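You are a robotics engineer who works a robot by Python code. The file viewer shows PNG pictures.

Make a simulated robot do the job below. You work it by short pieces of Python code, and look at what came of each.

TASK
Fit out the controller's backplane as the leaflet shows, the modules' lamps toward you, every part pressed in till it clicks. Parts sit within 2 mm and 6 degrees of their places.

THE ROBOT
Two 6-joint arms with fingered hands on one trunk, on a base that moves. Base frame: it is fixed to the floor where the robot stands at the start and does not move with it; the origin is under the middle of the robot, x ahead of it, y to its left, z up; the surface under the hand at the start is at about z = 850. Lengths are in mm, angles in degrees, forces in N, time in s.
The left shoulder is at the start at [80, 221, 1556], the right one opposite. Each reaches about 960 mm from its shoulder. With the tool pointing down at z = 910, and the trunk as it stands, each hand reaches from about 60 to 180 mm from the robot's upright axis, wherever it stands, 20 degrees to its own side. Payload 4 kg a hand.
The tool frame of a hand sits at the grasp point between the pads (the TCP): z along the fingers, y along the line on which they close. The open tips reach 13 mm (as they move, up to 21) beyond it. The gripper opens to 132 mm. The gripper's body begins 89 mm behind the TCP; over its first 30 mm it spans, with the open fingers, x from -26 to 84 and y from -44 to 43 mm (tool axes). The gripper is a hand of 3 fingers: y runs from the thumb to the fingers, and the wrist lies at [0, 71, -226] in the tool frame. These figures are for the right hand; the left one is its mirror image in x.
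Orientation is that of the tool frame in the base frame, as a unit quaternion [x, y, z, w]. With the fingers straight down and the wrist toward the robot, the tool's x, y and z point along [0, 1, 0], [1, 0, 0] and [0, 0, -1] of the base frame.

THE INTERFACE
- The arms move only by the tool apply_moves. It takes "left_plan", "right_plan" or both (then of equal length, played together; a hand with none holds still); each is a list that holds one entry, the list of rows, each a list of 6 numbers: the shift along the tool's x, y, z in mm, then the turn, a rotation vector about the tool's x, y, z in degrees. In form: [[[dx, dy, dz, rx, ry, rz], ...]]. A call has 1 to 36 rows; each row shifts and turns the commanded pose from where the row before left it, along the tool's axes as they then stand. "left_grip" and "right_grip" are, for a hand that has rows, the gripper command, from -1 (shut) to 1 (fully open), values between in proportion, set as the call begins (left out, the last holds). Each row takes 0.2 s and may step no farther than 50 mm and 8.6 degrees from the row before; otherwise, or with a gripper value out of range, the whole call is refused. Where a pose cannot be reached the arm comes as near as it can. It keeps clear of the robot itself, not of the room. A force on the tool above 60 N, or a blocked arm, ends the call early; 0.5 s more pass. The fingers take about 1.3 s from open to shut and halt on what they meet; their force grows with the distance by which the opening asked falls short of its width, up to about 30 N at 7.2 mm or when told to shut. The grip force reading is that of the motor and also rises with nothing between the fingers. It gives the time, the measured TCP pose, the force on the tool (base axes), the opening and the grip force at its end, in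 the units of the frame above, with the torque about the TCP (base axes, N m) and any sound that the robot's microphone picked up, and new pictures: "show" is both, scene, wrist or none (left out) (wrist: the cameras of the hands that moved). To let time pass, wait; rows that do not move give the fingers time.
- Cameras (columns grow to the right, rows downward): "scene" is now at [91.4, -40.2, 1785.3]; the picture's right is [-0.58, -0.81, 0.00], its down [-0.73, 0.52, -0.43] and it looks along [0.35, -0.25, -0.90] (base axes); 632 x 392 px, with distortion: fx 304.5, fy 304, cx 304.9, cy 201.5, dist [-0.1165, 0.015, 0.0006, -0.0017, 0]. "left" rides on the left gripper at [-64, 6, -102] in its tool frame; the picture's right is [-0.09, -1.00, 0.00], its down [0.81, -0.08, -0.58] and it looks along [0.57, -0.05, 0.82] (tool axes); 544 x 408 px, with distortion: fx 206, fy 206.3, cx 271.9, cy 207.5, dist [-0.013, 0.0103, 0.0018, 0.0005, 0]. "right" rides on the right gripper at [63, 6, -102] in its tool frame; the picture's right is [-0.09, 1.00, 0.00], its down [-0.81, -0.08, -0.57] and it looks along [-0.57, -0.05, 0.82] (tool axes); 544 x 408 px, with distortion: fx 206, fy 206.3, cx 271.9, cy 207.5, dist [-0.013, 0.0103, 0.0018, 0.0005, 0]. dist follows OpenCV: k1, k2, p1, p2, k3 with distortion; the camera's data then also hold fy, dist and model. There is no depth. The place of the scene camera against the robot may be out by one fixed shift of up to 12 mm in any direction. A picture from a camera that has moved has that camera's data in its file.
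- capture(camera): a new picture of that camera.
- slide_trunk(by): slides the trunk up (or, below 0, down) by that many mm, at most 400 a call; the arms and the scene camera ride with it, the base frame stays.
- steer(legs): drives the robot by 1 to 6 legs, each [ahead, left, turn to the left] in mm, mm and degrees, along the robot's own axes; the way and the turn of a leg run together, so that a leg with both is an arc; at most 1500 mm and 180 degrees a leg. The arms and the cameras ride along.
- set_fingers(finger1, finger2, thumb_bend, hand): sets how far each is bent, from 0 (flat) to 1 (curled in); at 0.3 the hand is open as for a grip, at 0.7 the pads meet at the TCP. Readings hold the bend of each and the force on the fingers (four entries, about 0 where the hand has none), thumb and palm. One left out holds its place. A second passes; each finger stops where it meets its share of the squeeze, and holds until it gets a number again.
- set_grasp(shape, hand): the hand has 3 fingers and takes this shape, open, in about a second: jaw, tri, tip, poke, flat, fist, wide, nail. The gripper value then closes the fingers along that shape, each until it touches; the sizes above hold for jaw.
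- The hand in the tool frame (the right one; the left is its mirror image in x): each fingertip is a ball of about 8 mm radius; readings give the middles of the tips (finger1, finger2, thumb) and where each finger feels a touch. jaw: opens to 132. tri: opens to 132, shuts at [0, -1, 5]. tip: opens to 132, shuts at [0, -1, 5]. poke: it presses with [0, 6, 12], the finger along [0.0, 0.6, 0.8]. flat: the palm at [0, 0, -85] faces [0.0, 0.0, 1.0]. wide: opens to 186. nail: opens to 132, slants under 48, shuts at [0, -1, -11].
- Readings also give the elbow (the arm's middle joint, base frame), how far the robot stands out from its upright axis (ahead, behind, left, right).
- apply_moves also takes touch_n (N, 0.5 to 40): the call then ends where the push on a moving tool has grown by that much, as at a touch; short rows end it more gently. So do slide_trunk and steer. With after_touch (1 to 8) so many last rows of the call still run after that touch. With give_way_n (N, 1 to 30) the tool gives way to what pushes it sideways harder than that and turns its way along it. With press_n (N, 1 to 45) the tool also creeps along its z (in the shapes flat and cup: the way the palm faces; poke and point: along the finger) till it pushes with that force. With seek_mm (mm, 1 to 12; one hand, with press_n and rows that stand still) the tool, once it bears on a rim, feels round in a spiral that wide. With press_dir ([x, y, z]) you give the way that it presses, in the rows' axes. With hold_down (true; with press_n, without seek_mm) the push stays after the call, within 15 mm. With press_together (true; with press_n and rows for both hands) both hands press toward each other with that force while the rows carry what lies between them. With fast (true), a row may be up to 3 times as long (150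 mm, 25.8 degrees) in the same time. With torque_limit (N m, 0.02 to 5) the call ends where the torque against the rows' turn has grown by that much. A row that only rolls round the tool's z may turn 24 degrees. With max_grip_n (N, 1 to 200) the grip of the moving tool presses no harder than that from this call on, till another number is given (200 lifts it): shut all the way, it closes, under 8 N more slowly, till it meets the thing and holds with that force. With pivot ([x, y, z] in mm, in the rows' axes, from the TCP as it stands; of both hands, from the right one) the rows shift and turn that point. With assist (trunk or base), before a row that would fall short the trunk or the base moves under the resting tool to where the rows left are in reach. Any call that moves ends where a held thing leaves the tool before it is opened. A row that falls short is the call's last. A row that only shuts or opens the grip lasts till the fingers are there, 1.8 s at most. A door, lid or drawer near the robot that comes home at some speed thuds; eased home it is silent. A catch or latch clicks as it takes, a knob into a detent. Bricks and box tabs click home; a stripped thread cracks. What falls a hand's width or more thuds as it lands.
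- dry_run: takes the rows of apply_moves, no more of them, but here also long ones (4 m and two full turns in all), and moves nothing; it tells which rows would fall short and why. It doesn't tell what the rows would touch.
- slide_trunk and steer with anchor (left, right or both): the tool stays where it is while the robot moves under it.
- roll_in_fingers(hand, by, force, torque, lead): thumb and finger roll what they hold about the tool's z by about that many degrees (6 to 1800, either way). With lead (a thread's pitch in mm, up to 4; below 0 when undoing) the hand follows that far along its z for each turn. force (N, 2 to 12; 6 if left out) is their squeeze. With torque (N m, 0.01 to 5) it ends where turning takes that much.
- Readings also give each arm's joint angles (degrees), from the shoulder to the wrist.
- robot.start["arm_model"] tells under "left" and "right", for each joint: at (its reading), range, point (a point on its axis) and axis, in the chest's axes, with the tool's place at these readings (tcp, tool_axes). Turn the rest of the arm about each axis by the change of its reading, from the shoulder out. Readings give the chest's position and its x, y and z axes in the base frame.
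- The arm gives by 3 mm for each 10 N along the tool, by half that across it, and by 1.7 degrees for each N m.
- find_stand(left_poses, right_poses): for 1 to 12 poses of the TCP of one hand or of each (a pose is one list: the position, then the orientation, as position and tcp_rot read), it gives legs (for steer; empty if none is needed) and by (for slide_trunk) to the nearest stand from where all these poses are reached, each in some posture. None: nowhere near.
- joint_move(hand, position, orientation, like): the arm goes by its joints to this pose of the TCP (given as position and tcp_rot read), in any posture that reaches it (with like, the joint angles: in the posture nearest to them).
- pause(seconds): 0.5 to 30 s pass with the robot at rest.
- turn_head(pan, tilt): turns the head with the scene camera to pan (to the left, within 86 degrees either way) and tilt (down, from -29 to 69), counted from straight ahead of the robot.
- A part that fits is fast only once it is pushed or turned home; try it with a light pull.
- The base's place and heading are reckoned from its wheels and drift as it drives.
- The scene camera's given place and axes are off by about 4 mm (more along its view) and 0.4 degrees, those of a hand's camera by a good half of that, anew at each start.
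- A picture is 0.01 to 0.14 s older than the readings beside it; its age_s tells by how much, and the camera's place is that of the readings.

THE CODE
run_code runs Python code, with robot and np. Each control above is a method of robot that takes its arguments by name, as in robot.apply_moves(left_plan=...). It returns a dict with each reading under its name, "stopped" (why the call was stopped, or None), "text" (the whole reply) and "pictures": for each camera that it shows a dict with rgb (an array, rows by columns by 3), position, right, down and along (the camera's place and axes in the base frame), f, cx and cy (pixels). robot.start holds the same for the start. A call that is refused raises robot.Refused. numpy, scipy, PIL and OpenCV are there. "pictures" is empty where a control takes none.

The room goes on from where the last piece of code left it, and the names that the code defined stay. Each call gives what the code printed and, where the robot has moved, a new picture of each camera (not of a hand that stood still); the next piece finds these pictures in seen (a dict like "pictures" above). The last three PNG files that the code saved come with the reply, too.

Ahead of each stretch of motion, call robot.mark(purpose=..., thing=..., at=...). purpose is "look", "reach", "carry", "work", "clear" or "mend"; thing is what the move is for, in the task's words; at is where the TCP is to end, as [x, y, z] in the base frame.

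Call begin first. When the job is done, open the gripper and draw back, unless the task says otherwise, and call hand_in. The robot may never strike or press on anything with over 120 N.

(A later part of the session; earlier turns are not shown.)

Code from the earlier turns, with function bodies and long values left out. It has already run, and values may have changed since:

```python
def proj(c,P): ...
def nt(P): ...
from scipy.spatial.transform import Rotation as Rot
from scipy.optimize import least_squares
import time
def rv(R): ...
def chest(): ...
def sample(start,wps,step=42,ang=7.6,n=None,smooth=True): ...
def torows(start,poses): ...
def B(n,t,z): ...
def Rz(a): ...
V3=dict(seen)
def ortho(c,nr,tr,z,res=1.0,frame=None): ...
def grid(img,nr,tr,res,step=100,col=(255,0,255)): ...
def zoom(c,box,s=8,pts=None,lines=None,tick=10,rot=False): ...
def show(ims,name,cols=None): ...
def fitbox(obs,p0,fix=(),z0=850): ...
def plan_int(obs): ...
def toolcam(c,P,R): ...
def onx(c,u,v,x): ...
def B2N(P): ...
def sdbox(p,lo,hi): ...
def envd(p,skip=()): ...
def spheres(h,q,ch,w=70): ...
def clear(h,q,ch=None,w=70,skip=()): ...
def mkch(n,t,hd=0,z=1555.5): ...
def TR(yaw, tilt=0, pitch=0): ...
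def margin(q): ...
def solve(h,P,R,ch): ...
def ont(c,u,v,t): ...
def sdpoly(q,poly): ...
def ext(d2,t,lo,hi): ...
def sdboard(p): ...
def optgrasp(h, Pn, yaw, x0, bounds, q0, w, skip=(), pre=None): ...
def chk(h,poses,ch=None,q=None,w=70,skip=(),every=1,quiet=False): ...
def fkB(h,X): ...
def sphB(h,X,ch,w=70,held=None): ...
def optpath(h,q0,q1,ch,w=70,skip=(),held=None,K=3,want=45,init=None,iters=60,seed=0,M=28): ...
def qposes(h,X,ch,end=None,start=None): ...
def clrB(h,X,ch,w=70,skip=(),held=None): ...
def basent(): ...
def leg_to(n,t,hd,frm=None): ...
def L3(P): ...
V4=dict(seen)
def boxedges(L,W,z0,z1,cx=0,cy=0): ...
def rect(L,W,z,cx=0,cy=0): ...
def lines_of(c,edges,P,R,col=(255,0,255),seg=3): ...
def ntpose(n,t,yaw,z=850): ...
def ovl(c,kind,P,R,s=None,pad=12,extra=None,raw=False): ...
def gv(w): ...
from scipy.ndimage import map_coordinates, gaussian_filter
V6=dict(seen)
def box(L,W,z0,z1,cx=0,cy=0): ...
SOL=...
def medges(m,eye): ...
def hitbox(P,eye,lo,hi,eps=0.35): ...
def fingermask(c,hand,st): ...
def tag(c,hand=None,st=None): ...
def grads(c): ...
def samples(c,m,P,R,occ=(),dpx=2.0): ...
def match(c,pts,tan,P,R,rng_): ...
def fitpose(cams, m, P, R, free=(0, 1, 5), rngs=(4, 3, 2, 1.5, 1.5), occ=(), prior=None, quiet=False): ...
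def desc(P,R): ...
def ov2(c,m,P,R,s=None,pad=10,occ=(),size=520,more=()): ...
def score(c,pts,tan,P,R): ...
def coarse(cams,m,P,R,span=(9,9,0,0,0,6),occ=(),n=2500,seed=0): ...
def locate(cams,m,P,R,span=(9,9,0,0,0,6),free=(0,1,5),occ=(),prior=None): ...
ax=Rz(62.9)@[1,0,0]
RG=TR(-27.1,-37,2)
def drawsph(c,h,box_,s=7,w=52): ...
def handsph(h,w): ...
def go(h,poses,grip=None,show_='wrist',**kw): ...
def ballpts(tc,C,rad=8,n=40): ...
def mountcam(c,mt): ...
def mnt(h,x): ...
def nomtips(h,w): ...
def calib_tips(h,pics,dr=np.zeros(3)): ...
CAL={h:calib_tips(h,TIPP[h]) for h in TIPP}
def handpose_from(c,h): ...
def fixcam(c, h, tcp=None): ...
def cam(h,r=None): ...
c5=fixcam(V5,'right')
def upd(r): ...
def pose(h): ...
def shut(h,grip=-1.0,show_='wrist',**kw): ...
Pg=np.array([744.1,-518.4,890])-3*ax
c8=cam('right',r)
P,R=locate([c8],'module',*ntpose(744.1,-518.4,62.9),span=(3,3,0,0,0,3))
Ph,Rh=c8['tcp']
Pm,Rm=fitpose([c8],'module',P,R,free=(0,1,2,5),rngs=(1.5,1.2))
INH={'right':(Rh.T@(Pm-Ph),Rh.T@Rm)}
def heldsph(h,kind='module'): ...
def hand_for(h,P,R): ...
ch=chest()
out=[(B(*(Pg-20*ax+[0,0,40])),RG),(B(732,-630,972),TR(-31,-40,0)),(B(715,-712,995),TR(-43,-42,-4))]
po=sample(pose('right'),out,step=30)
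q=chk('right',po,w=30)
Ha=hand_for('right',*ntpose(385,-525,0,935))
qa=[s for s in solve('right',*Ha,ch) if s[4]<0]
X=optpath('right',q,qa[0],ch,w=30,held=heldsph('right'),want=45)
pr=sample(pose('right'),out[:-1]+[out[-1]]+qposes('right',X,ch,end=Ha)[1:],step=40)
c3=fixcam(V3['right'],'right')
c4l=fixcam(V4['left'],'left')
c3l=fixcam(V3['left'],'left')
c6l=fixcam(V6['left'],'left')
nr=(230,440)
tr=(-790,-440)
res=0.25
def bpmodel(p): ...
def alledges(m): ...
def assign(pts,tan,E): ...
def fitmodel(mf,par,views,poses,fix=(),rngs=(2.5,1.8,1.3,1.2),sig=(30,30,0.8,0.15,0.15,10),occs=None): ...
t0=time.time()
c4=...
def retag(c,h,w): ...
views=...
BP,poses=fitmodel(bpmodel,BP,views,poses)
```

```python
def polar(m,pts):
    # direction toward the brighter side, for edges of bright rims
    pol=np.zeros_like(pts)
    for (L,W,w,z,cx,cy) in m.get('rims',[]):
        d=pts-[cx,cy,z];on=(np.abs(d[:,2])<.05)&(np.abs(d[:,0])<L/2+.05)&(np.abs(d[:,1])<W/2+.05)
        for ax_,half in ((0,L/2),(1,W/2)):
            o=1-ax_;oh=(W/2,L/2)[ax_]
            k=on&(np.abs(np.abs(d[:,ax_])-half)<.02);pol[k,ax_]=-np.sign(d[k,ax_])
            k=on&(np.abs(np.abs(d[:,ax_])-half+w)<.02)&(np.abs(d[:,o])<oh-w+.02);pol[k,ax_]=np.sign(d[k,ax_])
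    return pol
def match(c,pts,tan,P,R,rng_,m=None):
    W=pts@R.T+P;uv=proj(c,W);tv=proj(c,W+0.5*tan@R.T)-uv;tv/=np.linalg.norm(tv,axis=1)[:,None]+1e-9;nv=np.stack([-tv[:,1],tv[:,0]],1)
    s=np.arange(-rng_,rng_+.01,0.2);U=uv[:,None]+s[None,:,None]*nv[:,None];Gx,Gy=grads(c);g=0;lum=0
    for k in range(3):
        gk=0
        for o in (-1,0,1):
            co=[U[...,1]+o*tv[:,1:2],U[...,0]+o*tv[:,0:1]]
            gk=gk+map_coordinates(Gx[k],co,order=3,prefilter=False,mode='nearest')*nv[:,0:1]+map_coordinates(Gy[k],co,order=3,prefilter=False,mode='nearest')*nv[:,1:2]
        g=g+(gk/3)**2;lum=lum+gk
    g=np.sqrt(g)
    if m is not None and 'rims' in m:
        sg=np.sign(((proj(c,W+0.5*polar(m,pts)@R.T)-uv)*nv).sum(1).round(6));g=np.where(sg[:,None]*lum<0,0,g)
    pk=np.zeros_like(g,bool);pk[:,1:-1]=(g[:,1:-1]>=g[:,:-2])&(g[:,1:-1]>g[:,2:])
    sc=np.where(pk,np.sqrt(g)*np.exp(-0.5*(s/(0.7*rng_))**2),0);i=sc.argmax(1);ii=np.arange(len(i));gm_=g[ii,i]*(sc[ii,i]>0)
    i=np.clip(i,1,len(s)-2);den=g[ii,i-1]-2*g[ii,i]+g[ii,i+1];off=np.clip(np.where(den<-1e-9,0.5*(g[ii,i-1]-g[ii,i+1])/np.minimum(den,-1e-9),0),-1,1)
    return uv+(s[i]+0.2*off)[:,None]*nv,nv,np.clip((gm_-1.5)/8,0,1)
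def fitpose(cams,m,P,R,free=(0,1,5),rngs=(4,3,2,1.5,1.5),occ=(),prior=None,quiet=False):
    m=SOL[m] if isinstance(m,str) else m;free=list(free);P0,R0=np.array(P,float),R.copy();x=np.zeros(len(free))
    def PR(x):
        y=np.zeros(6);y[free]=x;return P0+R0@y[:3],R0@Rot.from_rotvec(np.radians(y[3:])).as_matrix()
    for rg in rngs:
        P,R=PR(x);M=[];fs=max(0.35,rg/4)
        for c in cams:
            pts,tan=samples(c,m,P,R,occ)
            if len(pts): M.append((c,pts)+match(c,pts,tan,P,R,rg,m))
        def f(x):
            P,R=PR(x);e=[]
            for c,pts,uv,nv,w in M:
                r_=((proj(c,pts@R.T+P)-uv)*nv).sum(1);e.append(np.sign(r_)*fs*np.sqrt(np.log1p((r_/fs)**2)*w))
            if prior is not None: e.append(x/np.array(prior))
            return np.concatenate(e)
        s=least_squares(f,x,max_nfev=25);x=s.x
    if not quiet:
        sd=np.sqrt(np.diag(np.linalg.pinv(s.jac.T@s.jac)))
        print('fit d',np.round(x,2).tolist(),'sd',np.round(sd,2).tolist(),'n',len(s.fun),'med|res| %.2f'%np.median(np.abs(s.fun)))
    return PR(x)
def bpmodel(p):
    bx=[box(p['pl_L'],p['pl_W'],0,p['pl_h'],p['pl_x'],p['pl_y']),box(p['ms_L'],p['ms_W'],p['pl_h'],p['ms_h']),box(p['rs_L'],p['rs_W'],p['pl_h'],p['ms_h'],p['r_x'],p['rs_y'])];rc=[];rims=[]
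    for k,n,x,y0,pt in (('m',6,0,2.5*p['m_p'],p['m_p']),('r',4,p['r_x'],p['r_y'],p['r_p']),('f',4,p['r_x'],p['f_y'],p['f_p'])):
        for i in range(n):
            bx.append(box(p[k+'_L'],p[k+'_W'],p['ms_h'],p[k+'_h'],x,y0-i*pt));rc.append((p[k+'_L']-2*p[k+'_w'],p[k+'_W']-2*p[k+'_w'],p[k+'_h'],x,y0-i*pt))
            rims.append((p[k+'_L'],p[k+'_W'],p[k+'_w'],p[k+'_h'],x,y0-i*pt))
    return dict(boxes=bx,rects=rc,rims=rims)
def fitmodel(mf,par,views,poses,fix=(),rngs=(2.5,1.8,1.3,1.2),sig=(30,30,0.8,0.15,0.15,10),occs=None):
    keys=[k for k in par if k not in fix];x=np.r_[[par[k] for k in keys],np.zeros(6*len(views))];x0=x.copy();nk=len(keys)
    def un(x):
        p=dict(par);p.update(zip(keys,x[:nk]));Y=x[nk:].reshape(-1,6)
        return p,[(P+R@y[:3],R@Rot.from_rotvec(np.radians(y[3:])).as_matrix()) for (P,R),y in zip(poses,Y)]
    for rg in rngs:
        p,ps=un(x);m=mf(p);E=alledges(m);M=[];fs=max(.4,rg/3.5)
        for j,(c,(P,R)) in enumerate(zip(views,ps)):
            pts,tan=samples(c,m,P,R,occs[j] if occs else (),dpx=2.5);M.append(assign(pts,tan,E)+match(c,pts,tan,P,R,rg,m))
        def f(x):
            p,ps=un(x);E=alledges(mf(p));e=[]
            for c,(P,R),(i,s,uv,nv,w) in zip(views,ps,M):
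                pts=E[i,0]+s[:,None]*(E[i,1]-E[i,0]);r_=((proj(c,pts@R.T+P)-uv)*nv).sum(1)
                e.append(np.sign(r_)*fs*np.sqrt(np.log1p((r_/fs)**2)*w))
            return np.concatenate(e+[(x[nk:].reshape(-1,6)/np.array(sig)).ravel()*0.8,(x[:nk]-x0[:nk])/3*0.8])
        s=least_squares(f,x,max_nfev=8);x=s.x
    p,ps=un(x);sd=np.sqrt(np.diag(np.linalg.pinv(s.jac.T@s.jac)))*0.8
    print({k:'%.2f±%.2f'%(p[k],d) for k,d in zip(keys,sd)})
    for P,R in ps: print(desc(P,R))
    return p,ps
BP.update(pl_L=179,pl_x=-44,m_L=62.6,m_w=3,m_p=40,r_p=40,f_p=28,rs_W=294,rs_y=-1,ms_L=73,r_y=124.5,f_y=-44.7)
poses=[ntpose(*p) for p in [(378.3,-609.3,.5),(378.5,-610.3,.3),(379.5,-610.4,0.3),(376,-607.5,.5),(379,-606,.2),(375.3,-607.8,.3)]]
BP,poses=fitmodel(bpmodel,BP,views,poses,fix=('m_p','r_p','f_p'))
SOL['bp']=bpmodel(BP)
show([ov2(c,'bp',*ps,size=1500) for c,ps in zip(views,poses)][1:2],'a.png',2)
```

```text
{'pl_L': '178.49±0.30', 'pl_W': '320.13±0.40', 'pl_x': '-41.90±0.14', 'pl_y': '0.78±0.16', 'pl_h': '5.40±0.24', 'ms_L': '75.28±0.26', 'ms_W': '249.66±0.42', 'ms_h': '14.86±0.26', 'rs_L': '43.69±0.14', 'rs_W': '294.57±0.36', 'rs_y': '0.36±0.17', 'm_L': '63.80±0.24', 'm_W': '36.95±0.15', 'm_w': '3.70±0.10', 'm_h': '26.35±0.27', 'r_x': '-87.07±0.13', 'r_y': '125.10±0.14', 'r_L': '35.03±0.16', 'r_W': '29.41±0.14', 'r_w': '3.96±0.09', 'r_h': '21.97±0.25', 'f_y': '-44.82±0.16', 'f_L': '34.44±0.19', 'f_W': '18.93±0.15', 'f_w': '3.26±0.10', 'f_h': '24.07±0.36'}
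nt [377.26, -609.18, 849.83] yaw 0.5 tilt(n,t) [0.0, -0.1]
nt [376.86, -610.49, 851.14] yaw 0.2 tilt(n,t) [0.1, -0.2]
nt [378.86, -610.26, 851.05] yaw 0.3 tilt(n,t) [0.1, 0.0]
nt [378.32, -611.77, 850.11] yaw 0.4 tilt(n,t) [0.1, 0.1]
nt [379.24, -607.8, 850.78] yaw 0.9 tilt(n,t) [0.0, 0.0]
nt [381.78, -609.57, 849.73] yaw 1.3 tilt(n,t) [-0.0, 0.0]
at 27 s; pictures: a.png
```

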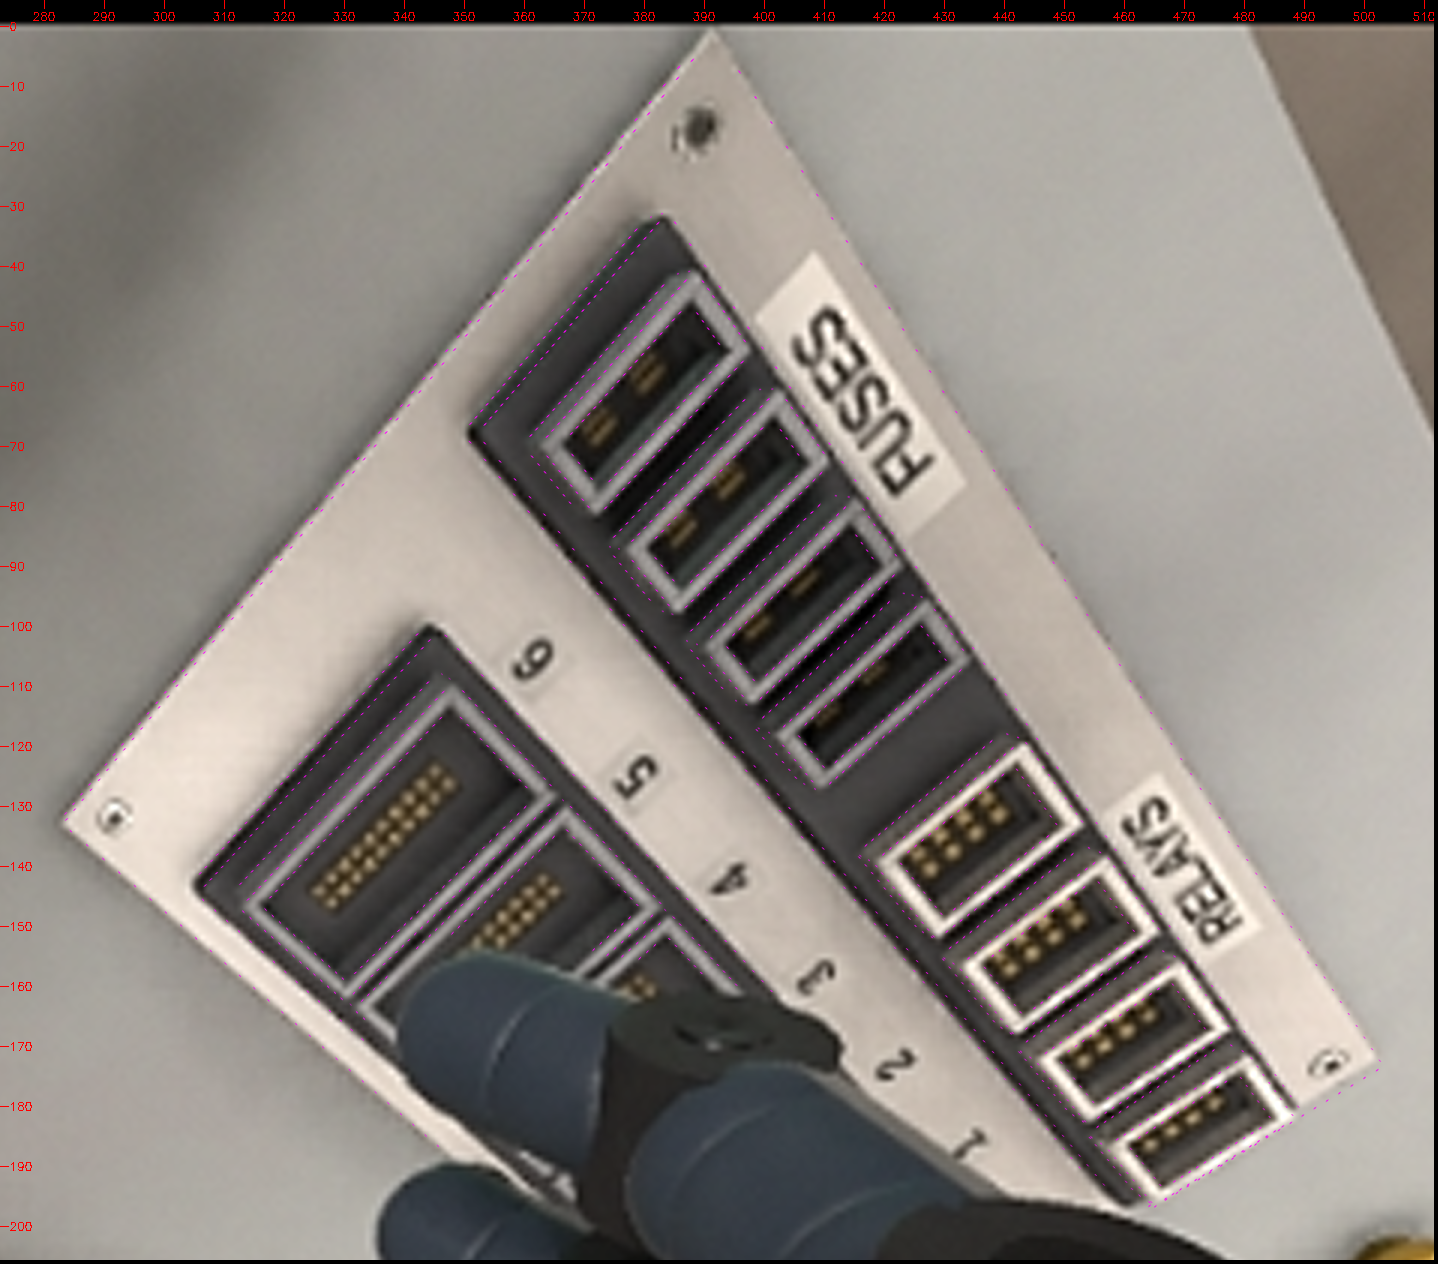

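```python
BPP=ntpose(378,-610.4,0.3)
def slot(kind,i,bpp=None,dz=0):
    P,R=bpp or BPP;p=BP
    x,y={'m':(0,100-40*(i-1)),'r':(p['r_x'],p['r_y']-40*(i-1)),'f':(p['r_x'],p['f_y']-28*(i-1))}[kind]
    return P+R@[x,y,p['ms_h']+dz],R
def simcam(h,P,R,w):
    c={k:c8[k] for k in('f','fy','cx','cy','dist')};p,A=mnt(h,CAL[h]);c['position']=P+R@p;c['right'],c['down'],c['along']=A@R.T
    c['rgb']=np.full((408,544,3),200,np.uint8);c['fs']=fingermask(c,h,{h+'_position':P,h+'_tcp_rot':Rot.from_matrix(R).as_quat(),h+'_fingertips':nomtips(h,w)});return c
def simview(h,H,w,kind='module',occ=()):
    c=simcam(h,*H,w);p,Ri=INH[h];o=[(SOL[kind],H[0]+H[1]@p,H[1]@Ri)]+list(occ);im=c['rgb'].copy()
    for m,P,R,oc,col in [(SOL['bp'],*BPP,o,(0,0,0))]+[(a,b,d,(),(255,0,0)) for a,b,d in o]:
        pts,_=samples(c,m,P,R,oc,1.0)
        for u in proj(c,pts@R.T+P): im[int(u[1]),int(u[0])]=col
    return im
Ha=hand_for('right',*slot('m',1,dz=45));Hb=hand_for('right',*ntpose(400,-570,0,950));Hc=hand_for('right',*ntpose(440,-640,10,960))
show([simview('right',H,26) for H in (Ha,Hb,Hc)],'a.png')
wp=out+[(B(590,-725,1005),TR(-60,-40,-3)),Hc,Hb]
pr=sample(pose('right'),wp,step=38);chk('right',pr,w=30,every=1)
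```

```text
0 [ 735.6 -533.9  923. ] [   3.    37.8   53.9   53.2 -101.2   35.4] e0.0 16 finger-board
1 [ 731.1 -561.3  946.4] [   5.5   33.8   64.5   54.5 -105.1   39.6] e0.0 19 hand-board
2 [ 732.4 -595.3  960.4] [   8.8   31.3   70.7   55.6 -107.8   41. ] e0.0 22 hand-board
3 [ 732.  -630.2  972.1] [  12.3   29.1   76.    56.8 -110.2   41.9] e0.0 33 hand-board
4 [ 730.2 -665.6  982.4] [  15.6   25.5   83.4   57.1 -109.9   45.3] e0.0 42 finger-wall
5 [ 724.6 -700.7  991.4] [  18.8   21.8   90.6   57.1 -109.2   48.4] e0.0 51 finger-wall
6 [ 697.1 -717.2  997.9] [  19.8   15.4  101.2   56.5 -107.1   54.5] e0.0 57 finger-board
7 [ 660.9 -723.  1001.6] [  19.8    9.2  110.6   55.7 -105.8   60.1] e0.0 55 finger-board
8 [ 624.2 -725.7 1004. ] [  19.1    3.   118.9   54.3 -104.    64.8] e0.0 53 finger-board
9 [ 587.4 -724.7 1005. ] [  17.4   -3.4  126.6   51.7 -100.8   69.7] e0.0 56 finger-board
10 [ 551.5 -716.4 1004.7] [ 14.3  -9.7 132.8  49.1 -96.3  74.3] e0.0 58 finger-board
11 [ 517.5 -702.3 1003.9] [  9.  -15.6 137.7  45.1 -90.3  79.6] e0.0 66 finger-board
12 [ 485.8 -683.7 1002.8] [  0.9 -20.7 141.4  39.2 -82.8  86.6] e0.0 81 finger-board
13 [ 457.  -660.7 1001.3] [-10.1 -24.2 143.5  30.4 -74.5  97.2] e0.0 64 elbow-fence
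14 [ 433.5 -632.5  999.3] [-23.5 -24.7 143.6  17.5 -67.9 112.3] e0.0 39 elbow-fence
15 [ 414.  -601.5  995.1] [-36.8 -22.3 141.3   2.1 -65.3 129.2] e0.0 33 elbow-fence
16 [ 398.2 -568.7  989.8] [-47.  -17.9 137.2 -10.7 -66.6 143. ] e0.0 50 elbow-fence
worst (15.5, 'finger-board', 0) max e 0.0 min margin -4
at 27 s; pictures: a.png
```

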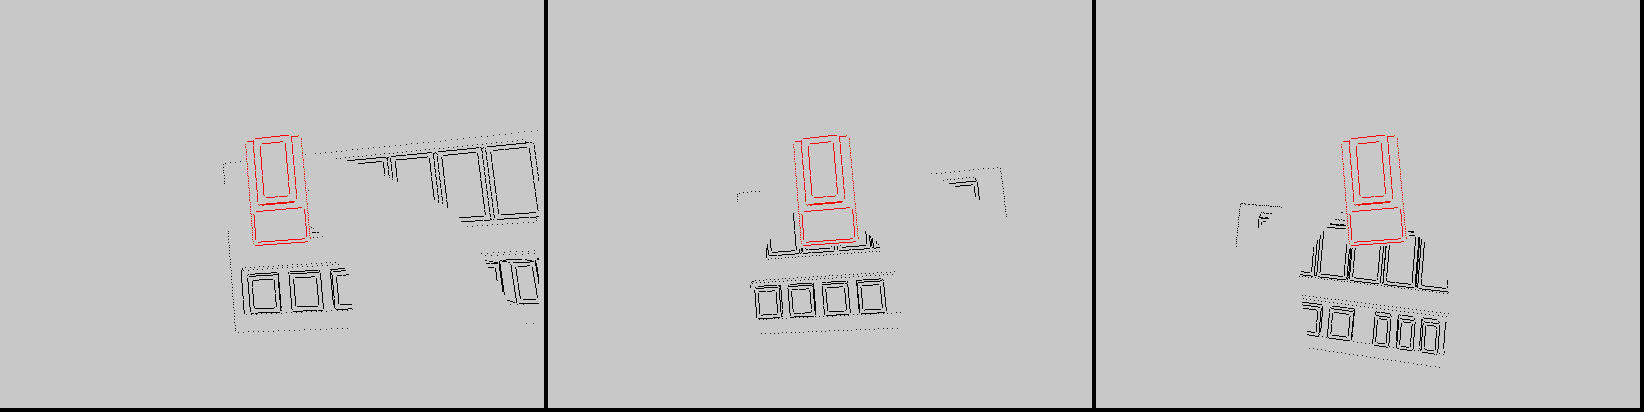

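```python
Hc=hand_for('right',*ntpose(452,-625,10,945))
wp=out+[(B(590,-715,1000),TR(-60,-40,-3)),Hc]
pr=sample(pose('right'),wp,step=36);q=chk('right',pr,w=30,quiet=True)
pr2=sample(Hc,[hand_for('right',*ntpose(395,-545,2,932)),Ha],step=36);chk('right',pr2,q=q,w=30)
d=robot.dry_run(right_plan=[torows(pose('right'),pr+pr2)]);print(d['text'])
if 'every row is in reach' in d['text']:
    robot.mark(purpose='carry',thing='grey module',at=L3(Ha[0]))
    r=go('right',pr);c9=cam('right',r)
    r=go('right',pr2);c10=cam('right',r)
    show([zoom(c9,(0,0,544,408),2,tick=50)],'a.png')
```

```text
worst (15.5, 'finger-board', 0) max e 0.0 min margin 0
0 [ 431.8 -601.6  983.6] [-30.6 -21.8 138.9  10.7 -64.4 119.6] e0.0 43 elbow-fence
1 [ 414.8 -578.5  980.2] [-39.1 -20.1 137.1   1.1 -63.3 130.2] e0.0 43 elbow-fence
2 [ 399.3 -554.6  974.8] [-46.5 -17.5 134.2  -7.7 -63.6 140. ] e0.0 53 elbow-fence
3 [ 386.1 -530.6  965.8] [-52.  -14.6 130.4 -14.1 -63.8 147.3] e0.0 68 elbow-fence
4 [ 375.7 -509.1  949.7] [-55.8 -12.3 125.6 -18.7 -62.7 152.8] e0.0 81 elbow-fence
worst (42.8, 'elbow-fence', 0) max e 0.0 min margin 1
every row is in reach
right fingertips at the last pose, as now bent (base frame): [[170.0, -633.0, 953.0], [152.0, -625.0, 938.0], [175.0, -590.0, 948.0]]
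t 30.5 stopped: None
right pos [ 190.9 -740.9  986.5] F [ 0.8  0.1 -1.5] w 25.9 gf 30.3 q [-23.1 -22.7 140.1  18.7 -67.  110.7]
  > right joints allow a turn about the tool's z of: [40.0, -60.0]
  nt [ 446.6 -621.3  986.7] err [-3.3  2.7  1.9] rot err [-0.16, 0.06, -0.2]
t 32.1 stopped: None
right pos [ 167.4 -610.7  949.5] F [ 0.5  0.5 -1.4] w 26.2 gf 29.8 q [-55.8 -12.3 125.7 -18.6 -63.1 152.8]
  > right joints allow a turn about the tool's z of: [10.0, -80.0]
  nt [ 378.  -508.6  950.4] err [2.3 0.4 0.7] rot err [-0.36, 0.28, -0.08]
at 32 s; pictures: scene, right, a.png
```

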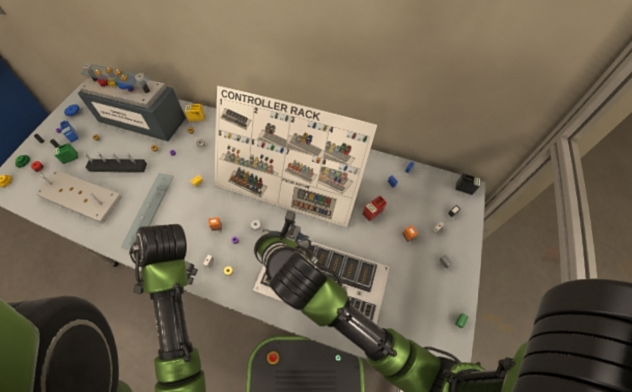

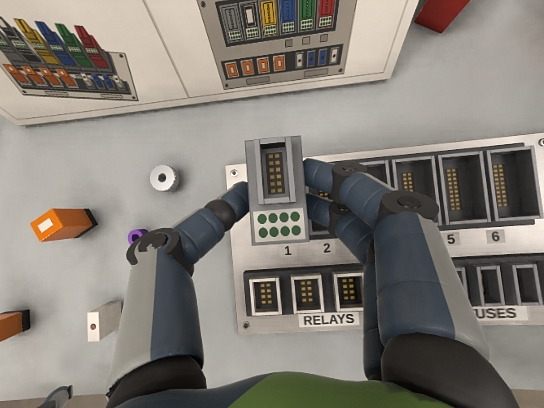

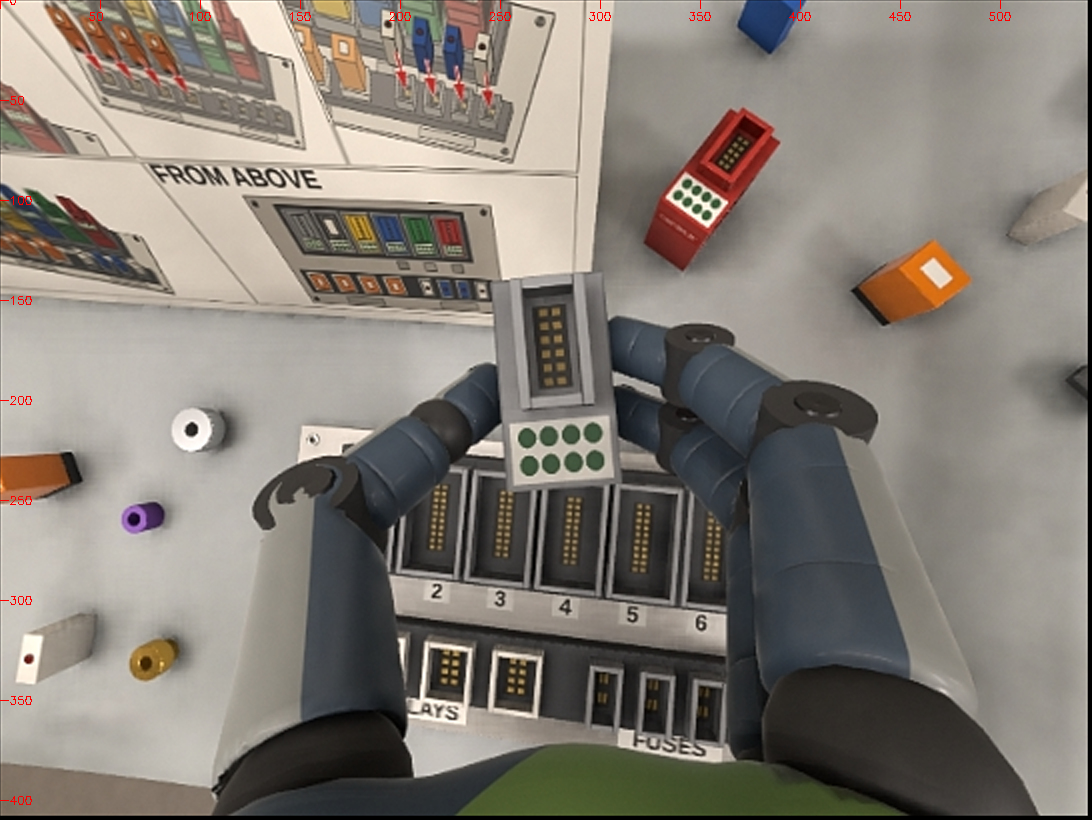

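```python
def heldocc(c,h,kind): 
    P,R=c['tcp'];p,Ri=INH[h];return (SOL[kind],P+R@p,R@Ri)
oc=[[heldocc(c9,'right','module')],[heldocc(c10,'right','module')]]
p9=locate([c9],'bp',*BPP,span=(4,4,0,0,0,1),occ=oc[0]);p10=locate([c10],'bp',*BPP,span=(4,4,0,0,0,1),occ=oc[1])
BP,ps=fitmodel(bpmodel,BP,[c9,c10]+views[:4],[p9,p10]+poses[:4],fix=('m_p','r_p','f_p'),occs=oc+[()]*4,rngs=(2.2,1.5,1.2))
SOL['bp']=bpmodel(BP)
show([ov2(c10,'bp',*ps[1],size=1650,occ=oc[1])],'a.png');show([ov2(c9,'bp',*ps[0],size=1400,occ=oc[0])],'b.png')
for c in (c8,c9,c10):
    o=heldocc(c,'right','module');P,R=fitpose([c],'module',o[1],o[2],free=range(6),rngs=(2,1.5,1.2),prior=(3,3,3,1,1,3));Ph,Rh=c['tcp']
    print(Rh.T@(P-Ph),np.round(np.degrees(rv(o[2].T@R)),2).tolist(),desc(P,R))
show([zoom(c10,(205,0,365,95),9,tick=0)],'c.png')
```

```text
fit d [0.4, 0.38, 0.1] sd [0.08, 0.07, 0.06] n 1209 med|res| 0.21
   nt [377.16, -610.88, 850.0] yaw 0.4 tilt(n,t) [0.0, 0.0]
fit d [0.03, 0.04, -0.02] sd [0.06, 0.08, 0.04] n 1313 med|res| 0.24
   nt [377.8, -611.92, 850.0] yaw 0.3 tilt(n,t) [0.0, 0.0]
{'pl_L': '178.22±0.21', 'pl_W': '318.52±0.28', 'pl_x': '-42.00±0.09', 'pl_y': '-0.01±0.13', 'pl_h': '5.10±0.36', 'ms_L': '75.32±0.16', 'ms_W': '249.47±0.40', 'ms_h': '15.11±0.33', 'rs_L': '43.44±0.12', 'rs_W': '293.60±0.32', 'rs_y': '0.01±0.15', 'm_L': '62.88±0.11', 'm_W': '36.89±0.08', 'm_w': '3.00±0.05', 'm_h': '26.49±0.31', 'r_x': '-87.07±0.09', 'r_y': '125.07±0.10', 'r_L': '34.71±0.13', 'r_W': '28.93±0.11', 'r_w': '3.42±0.07', 'r_h': '22.13±0.32', 'f_y': '-44.91±0.08', 'f_L': '34.54±0.16', 'f_W': '18.69±0.11', 'f_w': '3.09±0.07', 'f_h': '24.47±0.33'}
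nt [377.43, -610.88, 850.29] yaw 0.3 tilt(n,t) [0.1, -0.0]
nt [377.93, -611.0, 850.98] yaw 0.3 tilt(n,t) [0.0, 0.2]
nt [377.23, -609.15, 849.62] yaw 0.5 tilt(n,t) [0.0, -0.0]
nt [376.82, -610.62, 851.26] yaw 0.2 tilt(n,t) [0.0, -0.2]
nt [379.22, -610.47, 851.33] yaw 0.2 tilt(n,t) [0.1, 0.0]
nt [378.29, -611.61, 850.13] yaw 0.3 tilt(n,t) [0.1, 0.2]
fit d [0.29, 0.32, 0.08, 0.32, -0.32, 0.06] sd [0.55, 0.56, 0.3, 0.59, 0.6, 0.24] n 394 med|res| 0.17
[-22.4   2.1  32.9] [0.32, -0.32, 0.06] nt [745.91, -519.38, 850.02] yaw 64.9 tilt(n,t) [0.2, -0.4]
fit d [-0.33, 0.27, -0.19, 0.22, 0.52, 0.16] sd [0.5, 0.54, 0.24, 0.57, 0.56, 0.22] n 391 med|res| 0.16
[-23.    2.2  32.7] [0.22, 0.52, 0.16] nt [448.26, -622.24, 946.68] yaw 10.0 tilt(n,t) [0.6, 0.0]
fit d [-0.06, 0.61, 0.03, -0.15, 0.31, -0.44] sd [0.52, 0.54, 0.26, 0.56, 0.58, 0.21] n 392 med|res| 0.17
[-22.7   1.8  32.7] [-0.15, 0.31, -0.44] nt [379.56, -509.61, 910.56] yaw -0.2 tilt(n,t) [0.6, 0.5]
at 32 s; pictures: a.png, b.png, c.png
```

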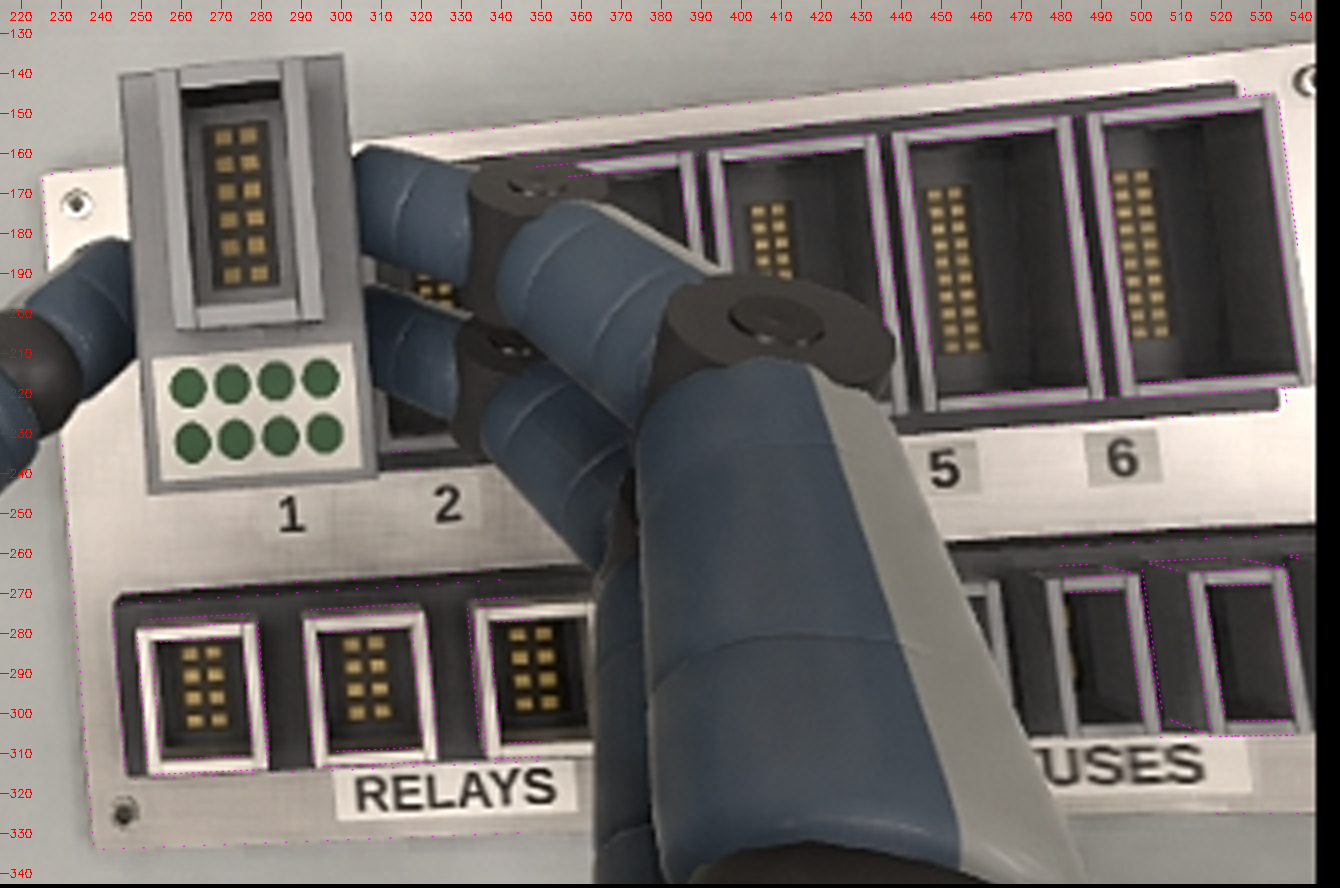

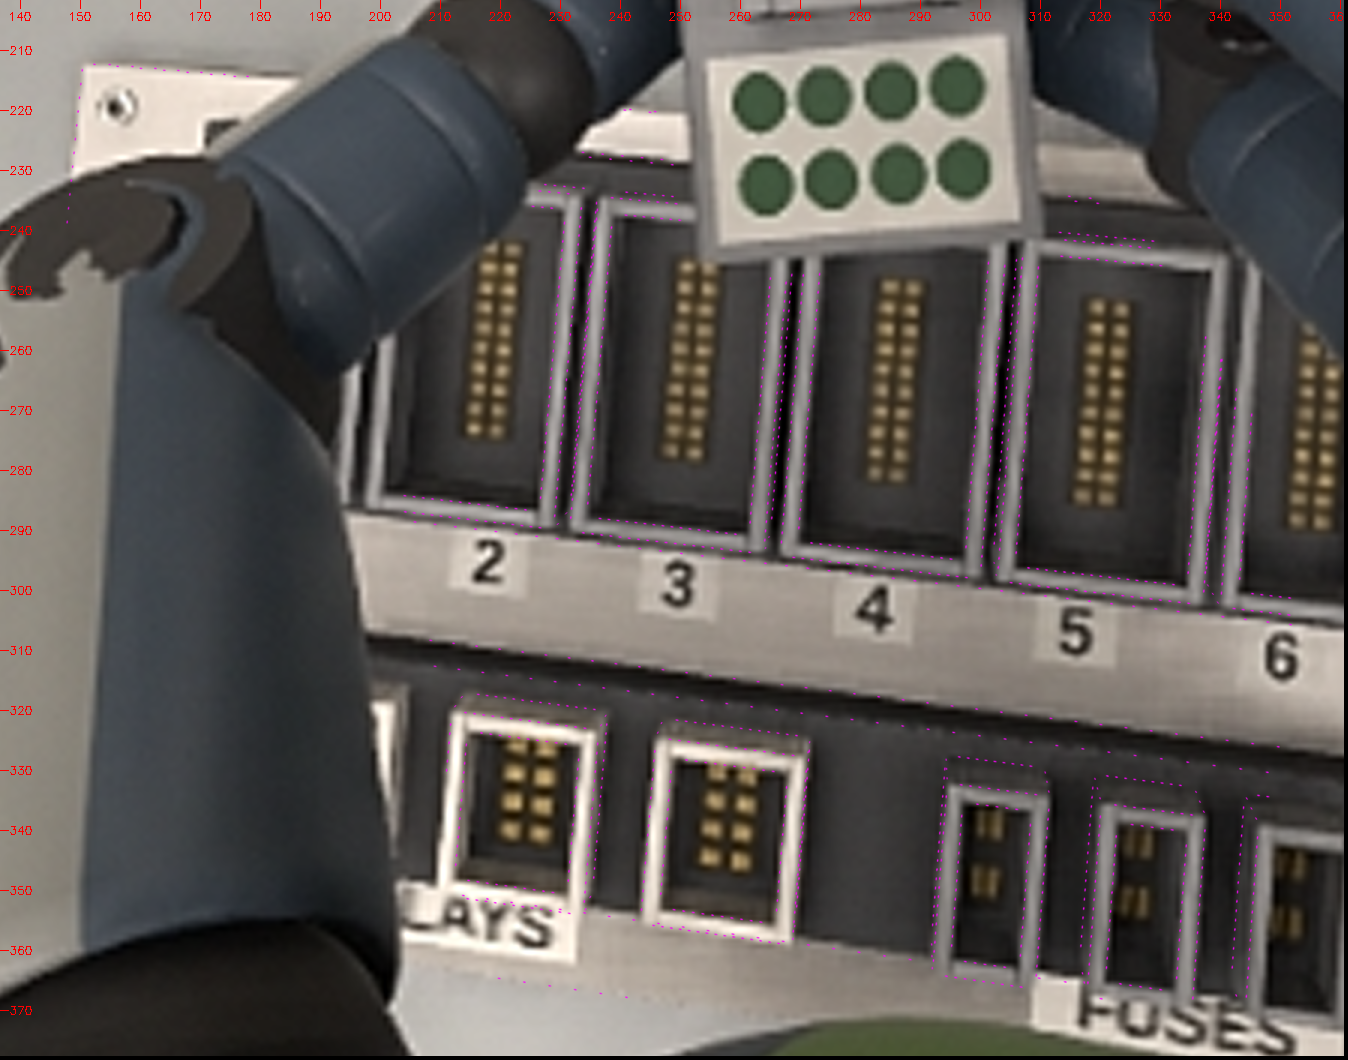

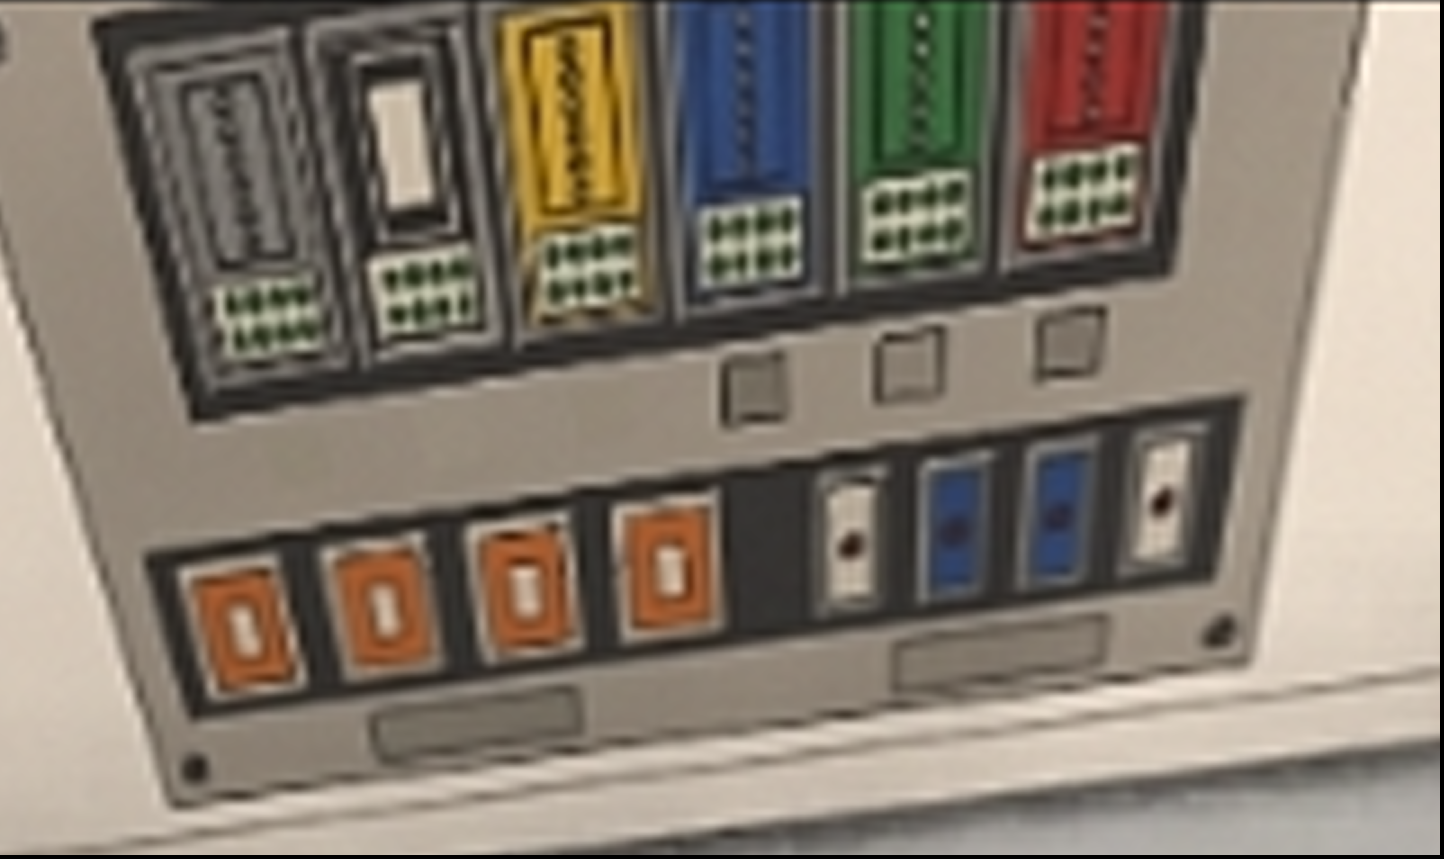

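```python
INH['right']=(np.array([-22.7,2.15,32.8]),INH['right'][1]@Rot.from_rotvec(np.radians([0.1,0.15,-0.05])).as_matrix())
BPP=ps[1];SEAT={}
def occs_now(bpp=None):
    P,R=bpp or BPP;return [(SOL[k],P+R@p,R) for k,p in SEAT.values()]
def scene_model():
    m=dict(SOL['bp']);m={k:list(v) for k,v in m.items()}
    for k,p in SEAT.values():
        for lo,hi in SOL[k]['boxes']: m['boxes'].append((lo+p,hi+p))
        for L,W,z,cx,cy in SOL[k]['rects']: m['rects'].append((L,W,z+p[2],cx+p[0],cy+p[1]))
    return m
def see_bp(c,h=None,kind=None,span=None,sig=(5,5,1.0,0.25,0.25,1)):
    global BPP
    oc=[heldocc(c,h,kind)] if kind else [];m=scene_model();P,R=BPP
    R=Rz(np.degrees(np.arctan2(R[1,0],R[0,0])));P=np.array([P[0],P[1],850.5])
    if span: P,R=coarse([c],m,P,R,span,oc,n=1200)
    P,R=fitpose([c],m,P,R,(0,1,5),(2.5,1.8),oc,quiet=True)
    BPP=fitpose([c],m,P,R,range(6),(1.5,1.2,1.2),oc,prior=sig);print('  bp',desc(*BPP));return m,oc
def offset(h,target,c=None):
    P,R=c['tcp'] if c else pose(h);p,Ri=INH[h];Pm,Rm=P+R@p,R@Ri
    d=target[1].T@(Pm-target[0]);a=np.degrees(rv(target[1].T@Rm));print('  part - seat: d',np.round(d,2).tolist(),'rot',np.round(a,2).tolist());return d,a
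H=hand_for('right',*slot('m',1,dz=15.5))
robot.mark(purpose='carry',thing='grey module',at=L3(H[0]))
r=go('right',sample(pose('right'),[H],step=12));c=cam('right',r)
m,oc=see_bp(c,'right','module');offset('right',slot('m',1),c)
show([ov2(c,m,*BPP,size=1400,occ=oc)],'a.png')
```

```text
t 33.1 stopped: None
right pos [ 164.3 -611.3  918.6] F [ 0.3  0.9 -0.4] w 26.2 gf 29.7 q [-56.3 -13.9 121.7 -20.3 -57.6 155.4]
  > right joints allow a turn about the tool's z of: [10.0, -90.0]
  nt [ 375.9 -509.9  918.4] err [ 0.3 -0.3 -2.7] rot err [0.24, -0.08, -0.07]
fit d [0.02, -1.18, -1.53, -0.08, 0.02, 0.03] sd [0.04, 0.06, 0.07, 0.05, 0.07, 0.03] n 1382 med|res| 0.13
  bp nt [377.56, -610.81, 848.97] yaw 0.2 tilt(n,t) [0.0, 0.1]
  part - seat: d [0.68, -0.25, 14.61] rot [0.14, -0.06, -0.03]
at 33 s; pictures: scene, right, a.png
```

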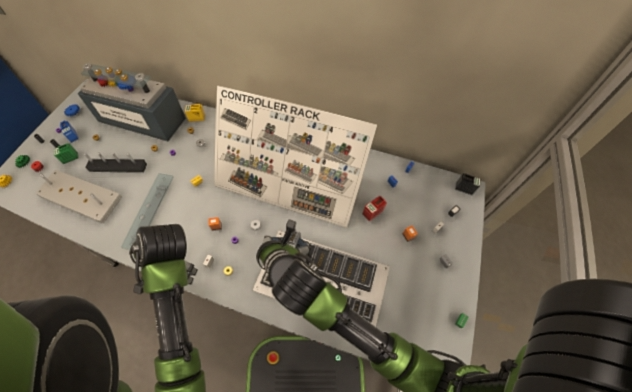

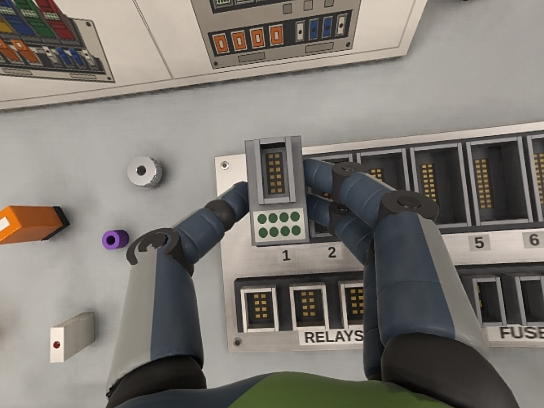

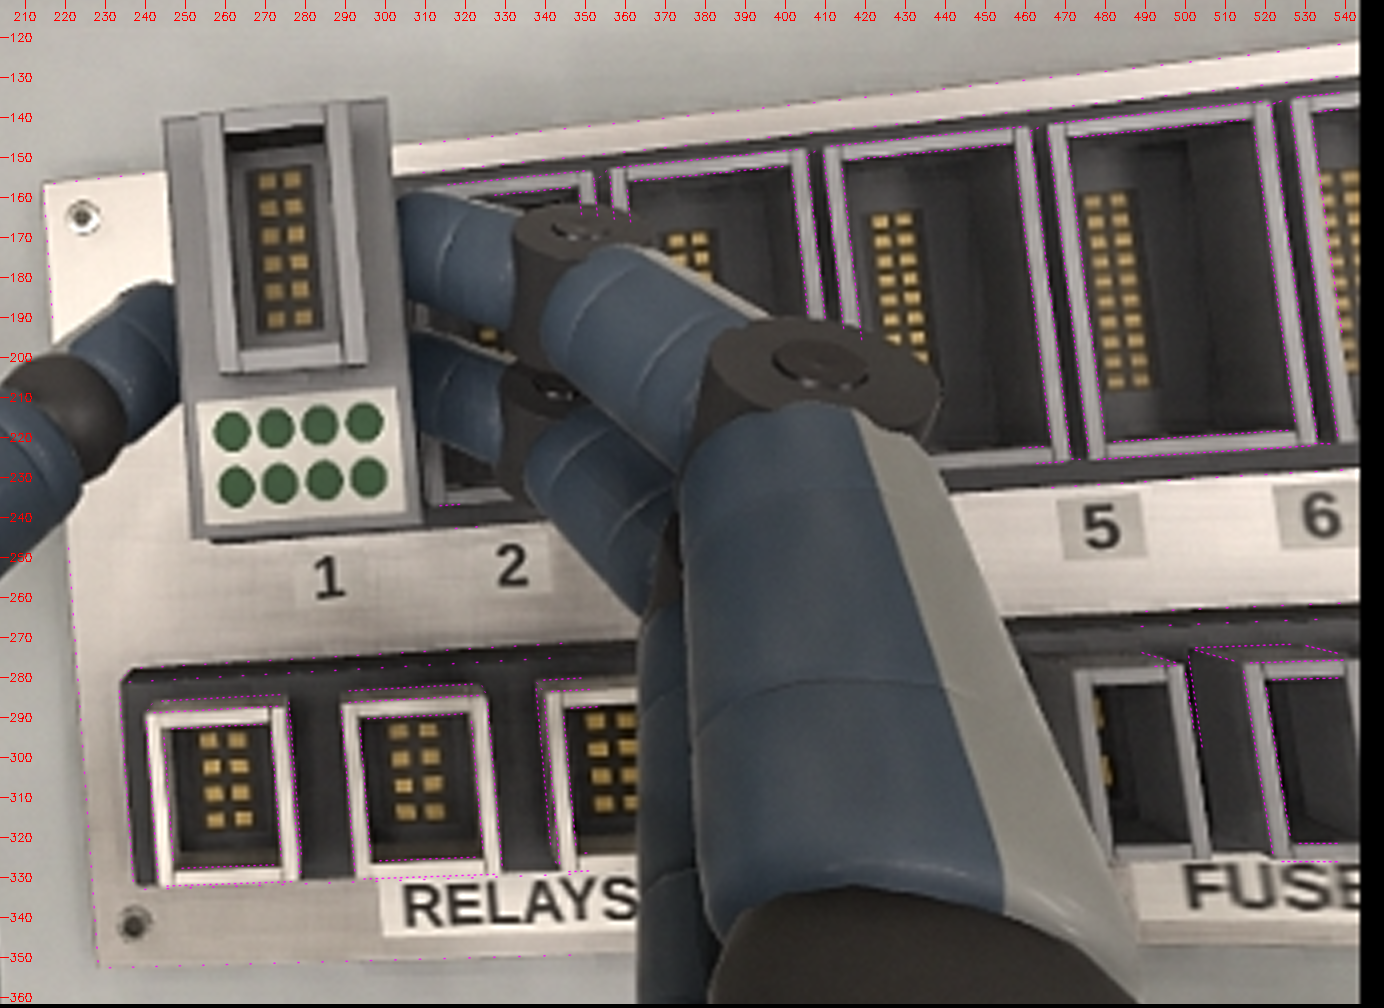

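```python
def descend(h,target,zs,**kw):
    ps_=[hand_for(h,target[0]+target[1]@[0,0,z],target[1]) for z in zs]
    return go(h,ps_,**kw)
robot.mark(purpose='work',thing='grey module',at=L3(hand_for('right',*slot('m',1))[0]))
r=descend('right',slot('m',1),[13.5,12,10,8,6,4,2,0,-1.5],touch_n=8);c=cam('right',r)
m,oc=see_bp(c,'right','module');offset('right',slot('m',1),c)
o=heldocc(c,'right','module');P,R=fitpose([c],'module',o[1],o[2],free=range(6),rngs=(2,1.5,1.2),prior=(3,3,3,1,1,3))
print(r['text'])
```

```text
t 35.1 stopped: stopped in row 7 (right hand): the force on the tool changed by as much as was asked; the commanded pose now lies on the row's line, as far along as the tool got
right pos [ 164.4 -612.6  915.1] F [ 0.3 -0.6  0.6] w 25.9 gf 30.3 q [-56.6 -14.3 121.1 -20.9 -56.5 156.2]
  > right joints allow a turn about the tool's z of: [10.0, -90.0]
  > stopped in row 7 (right hand): the force on the tool changed by as much as was asked; the commanded pose now lies on the row's line, as far along as the tool got
  nt [ 375.  -510.5  914.8] err [-0.3 -0.9 12.5] rot err [0.47, -0.27, -0.03]
fit d [0.01, -0.19, -0.29, -0.05, -0.05, 0.01] sd [0.04, 0.06, 0.07, 0.05, 0.07, 0.03] n 1324 med|res| 0.14
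  bp nt [377.79, -611.45, 850.21] yaw 0.2 tilt(n,t) [-0.1, 0.0]
  part - seat: d [-0.3, 0.07, 9.71] rot [0.44, -0.2, -0.02]
fit d [0.51, 0.42, 0.03, -0.1, -0.23, -0.25] sd [0.54, 0.52, 0.29, 0.55, 0.59, 0.21] n 392 med|res| 0.20
clock: 35.1
left_position: [100.4, -317.4, 904.6]
left_tcp_rot: [0.989, -0.146, 0.001, 0.0]
left_force: [0.0, 0.7, 0.6]
left_wrist_torque: [-0.06, -0.01, 0.0]
left_grip_width: 72.8
left_gripper_force: 0.1
left_shape: jaw
left_bend: [0.48, 0.48, 0.48]
left_finger forces: [0.0, 0.1, 0.0, 0.1, 0.0, 0.1]
left_fingertips: [[-12.0, 45.3, 5.0], [11.4, 45.3, 5.3], [-0.3, -44.8, 4.1]]
left_joint angles: [11.0, -22.4, 0.0, 134.0, -35.1, -91.0, -123.3]
left_elbow: [-249.3, -440.9, 1039.3]
right_position: [164.4, -612.6, 915.1]
right_tcp_rot: [0.929, -0.182, 0.32, 0.045]
right_force: [0.3, -0.6, 0.6]
right_wrist_torque: [-0.02, 0.03, 0.01]
right_grip_width: 25.9
right_gripper_force: 30.3
right_shape: jaw
right_bend: [0.63, 0.63, 0.62]
right_finger forces: [15.0, 15.2, 0.1, 0.0, 30.3, 0.0]
right_fingertips: [[11.4, 20.0, 5.0], [-12.3, 19.9, 4.9], [0.0, -20.5, 2.8]]
right_touch: [[11.4, 14.8, 4.6], [-11.2, 15.0, 4.8], [0.3, -15.2, 2.8]]
right_joint angles: [-56.6, -14.3, 0.0, 121.1, -20.9, -56.5, 156.2]
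right_elbow: [-187.3, -909.2, 1026.4]
right joints allow a turn about the tool's z of: [10.0, -90.0]
trunk travel left (down, up): [-654.0, 186.0]
robot x, y, heading: [-229.6, -639.7, -1.7]
stands out: [416.0, 290.0, 407.0, 346.0]
chest position: [-226.5, -640.3, 1402.0]
chest axes: [[0.9996, -0.0297, -0.0009], [0.0297, 0.9996, -0.0004], [0.0009, 0.0003, 1.0]]
head pan, tilt: [-0.1, 60.0]
stopped in row 7 (right hand): the force on the tool changed by as much as was asked; the commanded pose now lies on the row's line, as far along as the tool got
at 35 s; pictures: scene, right
```

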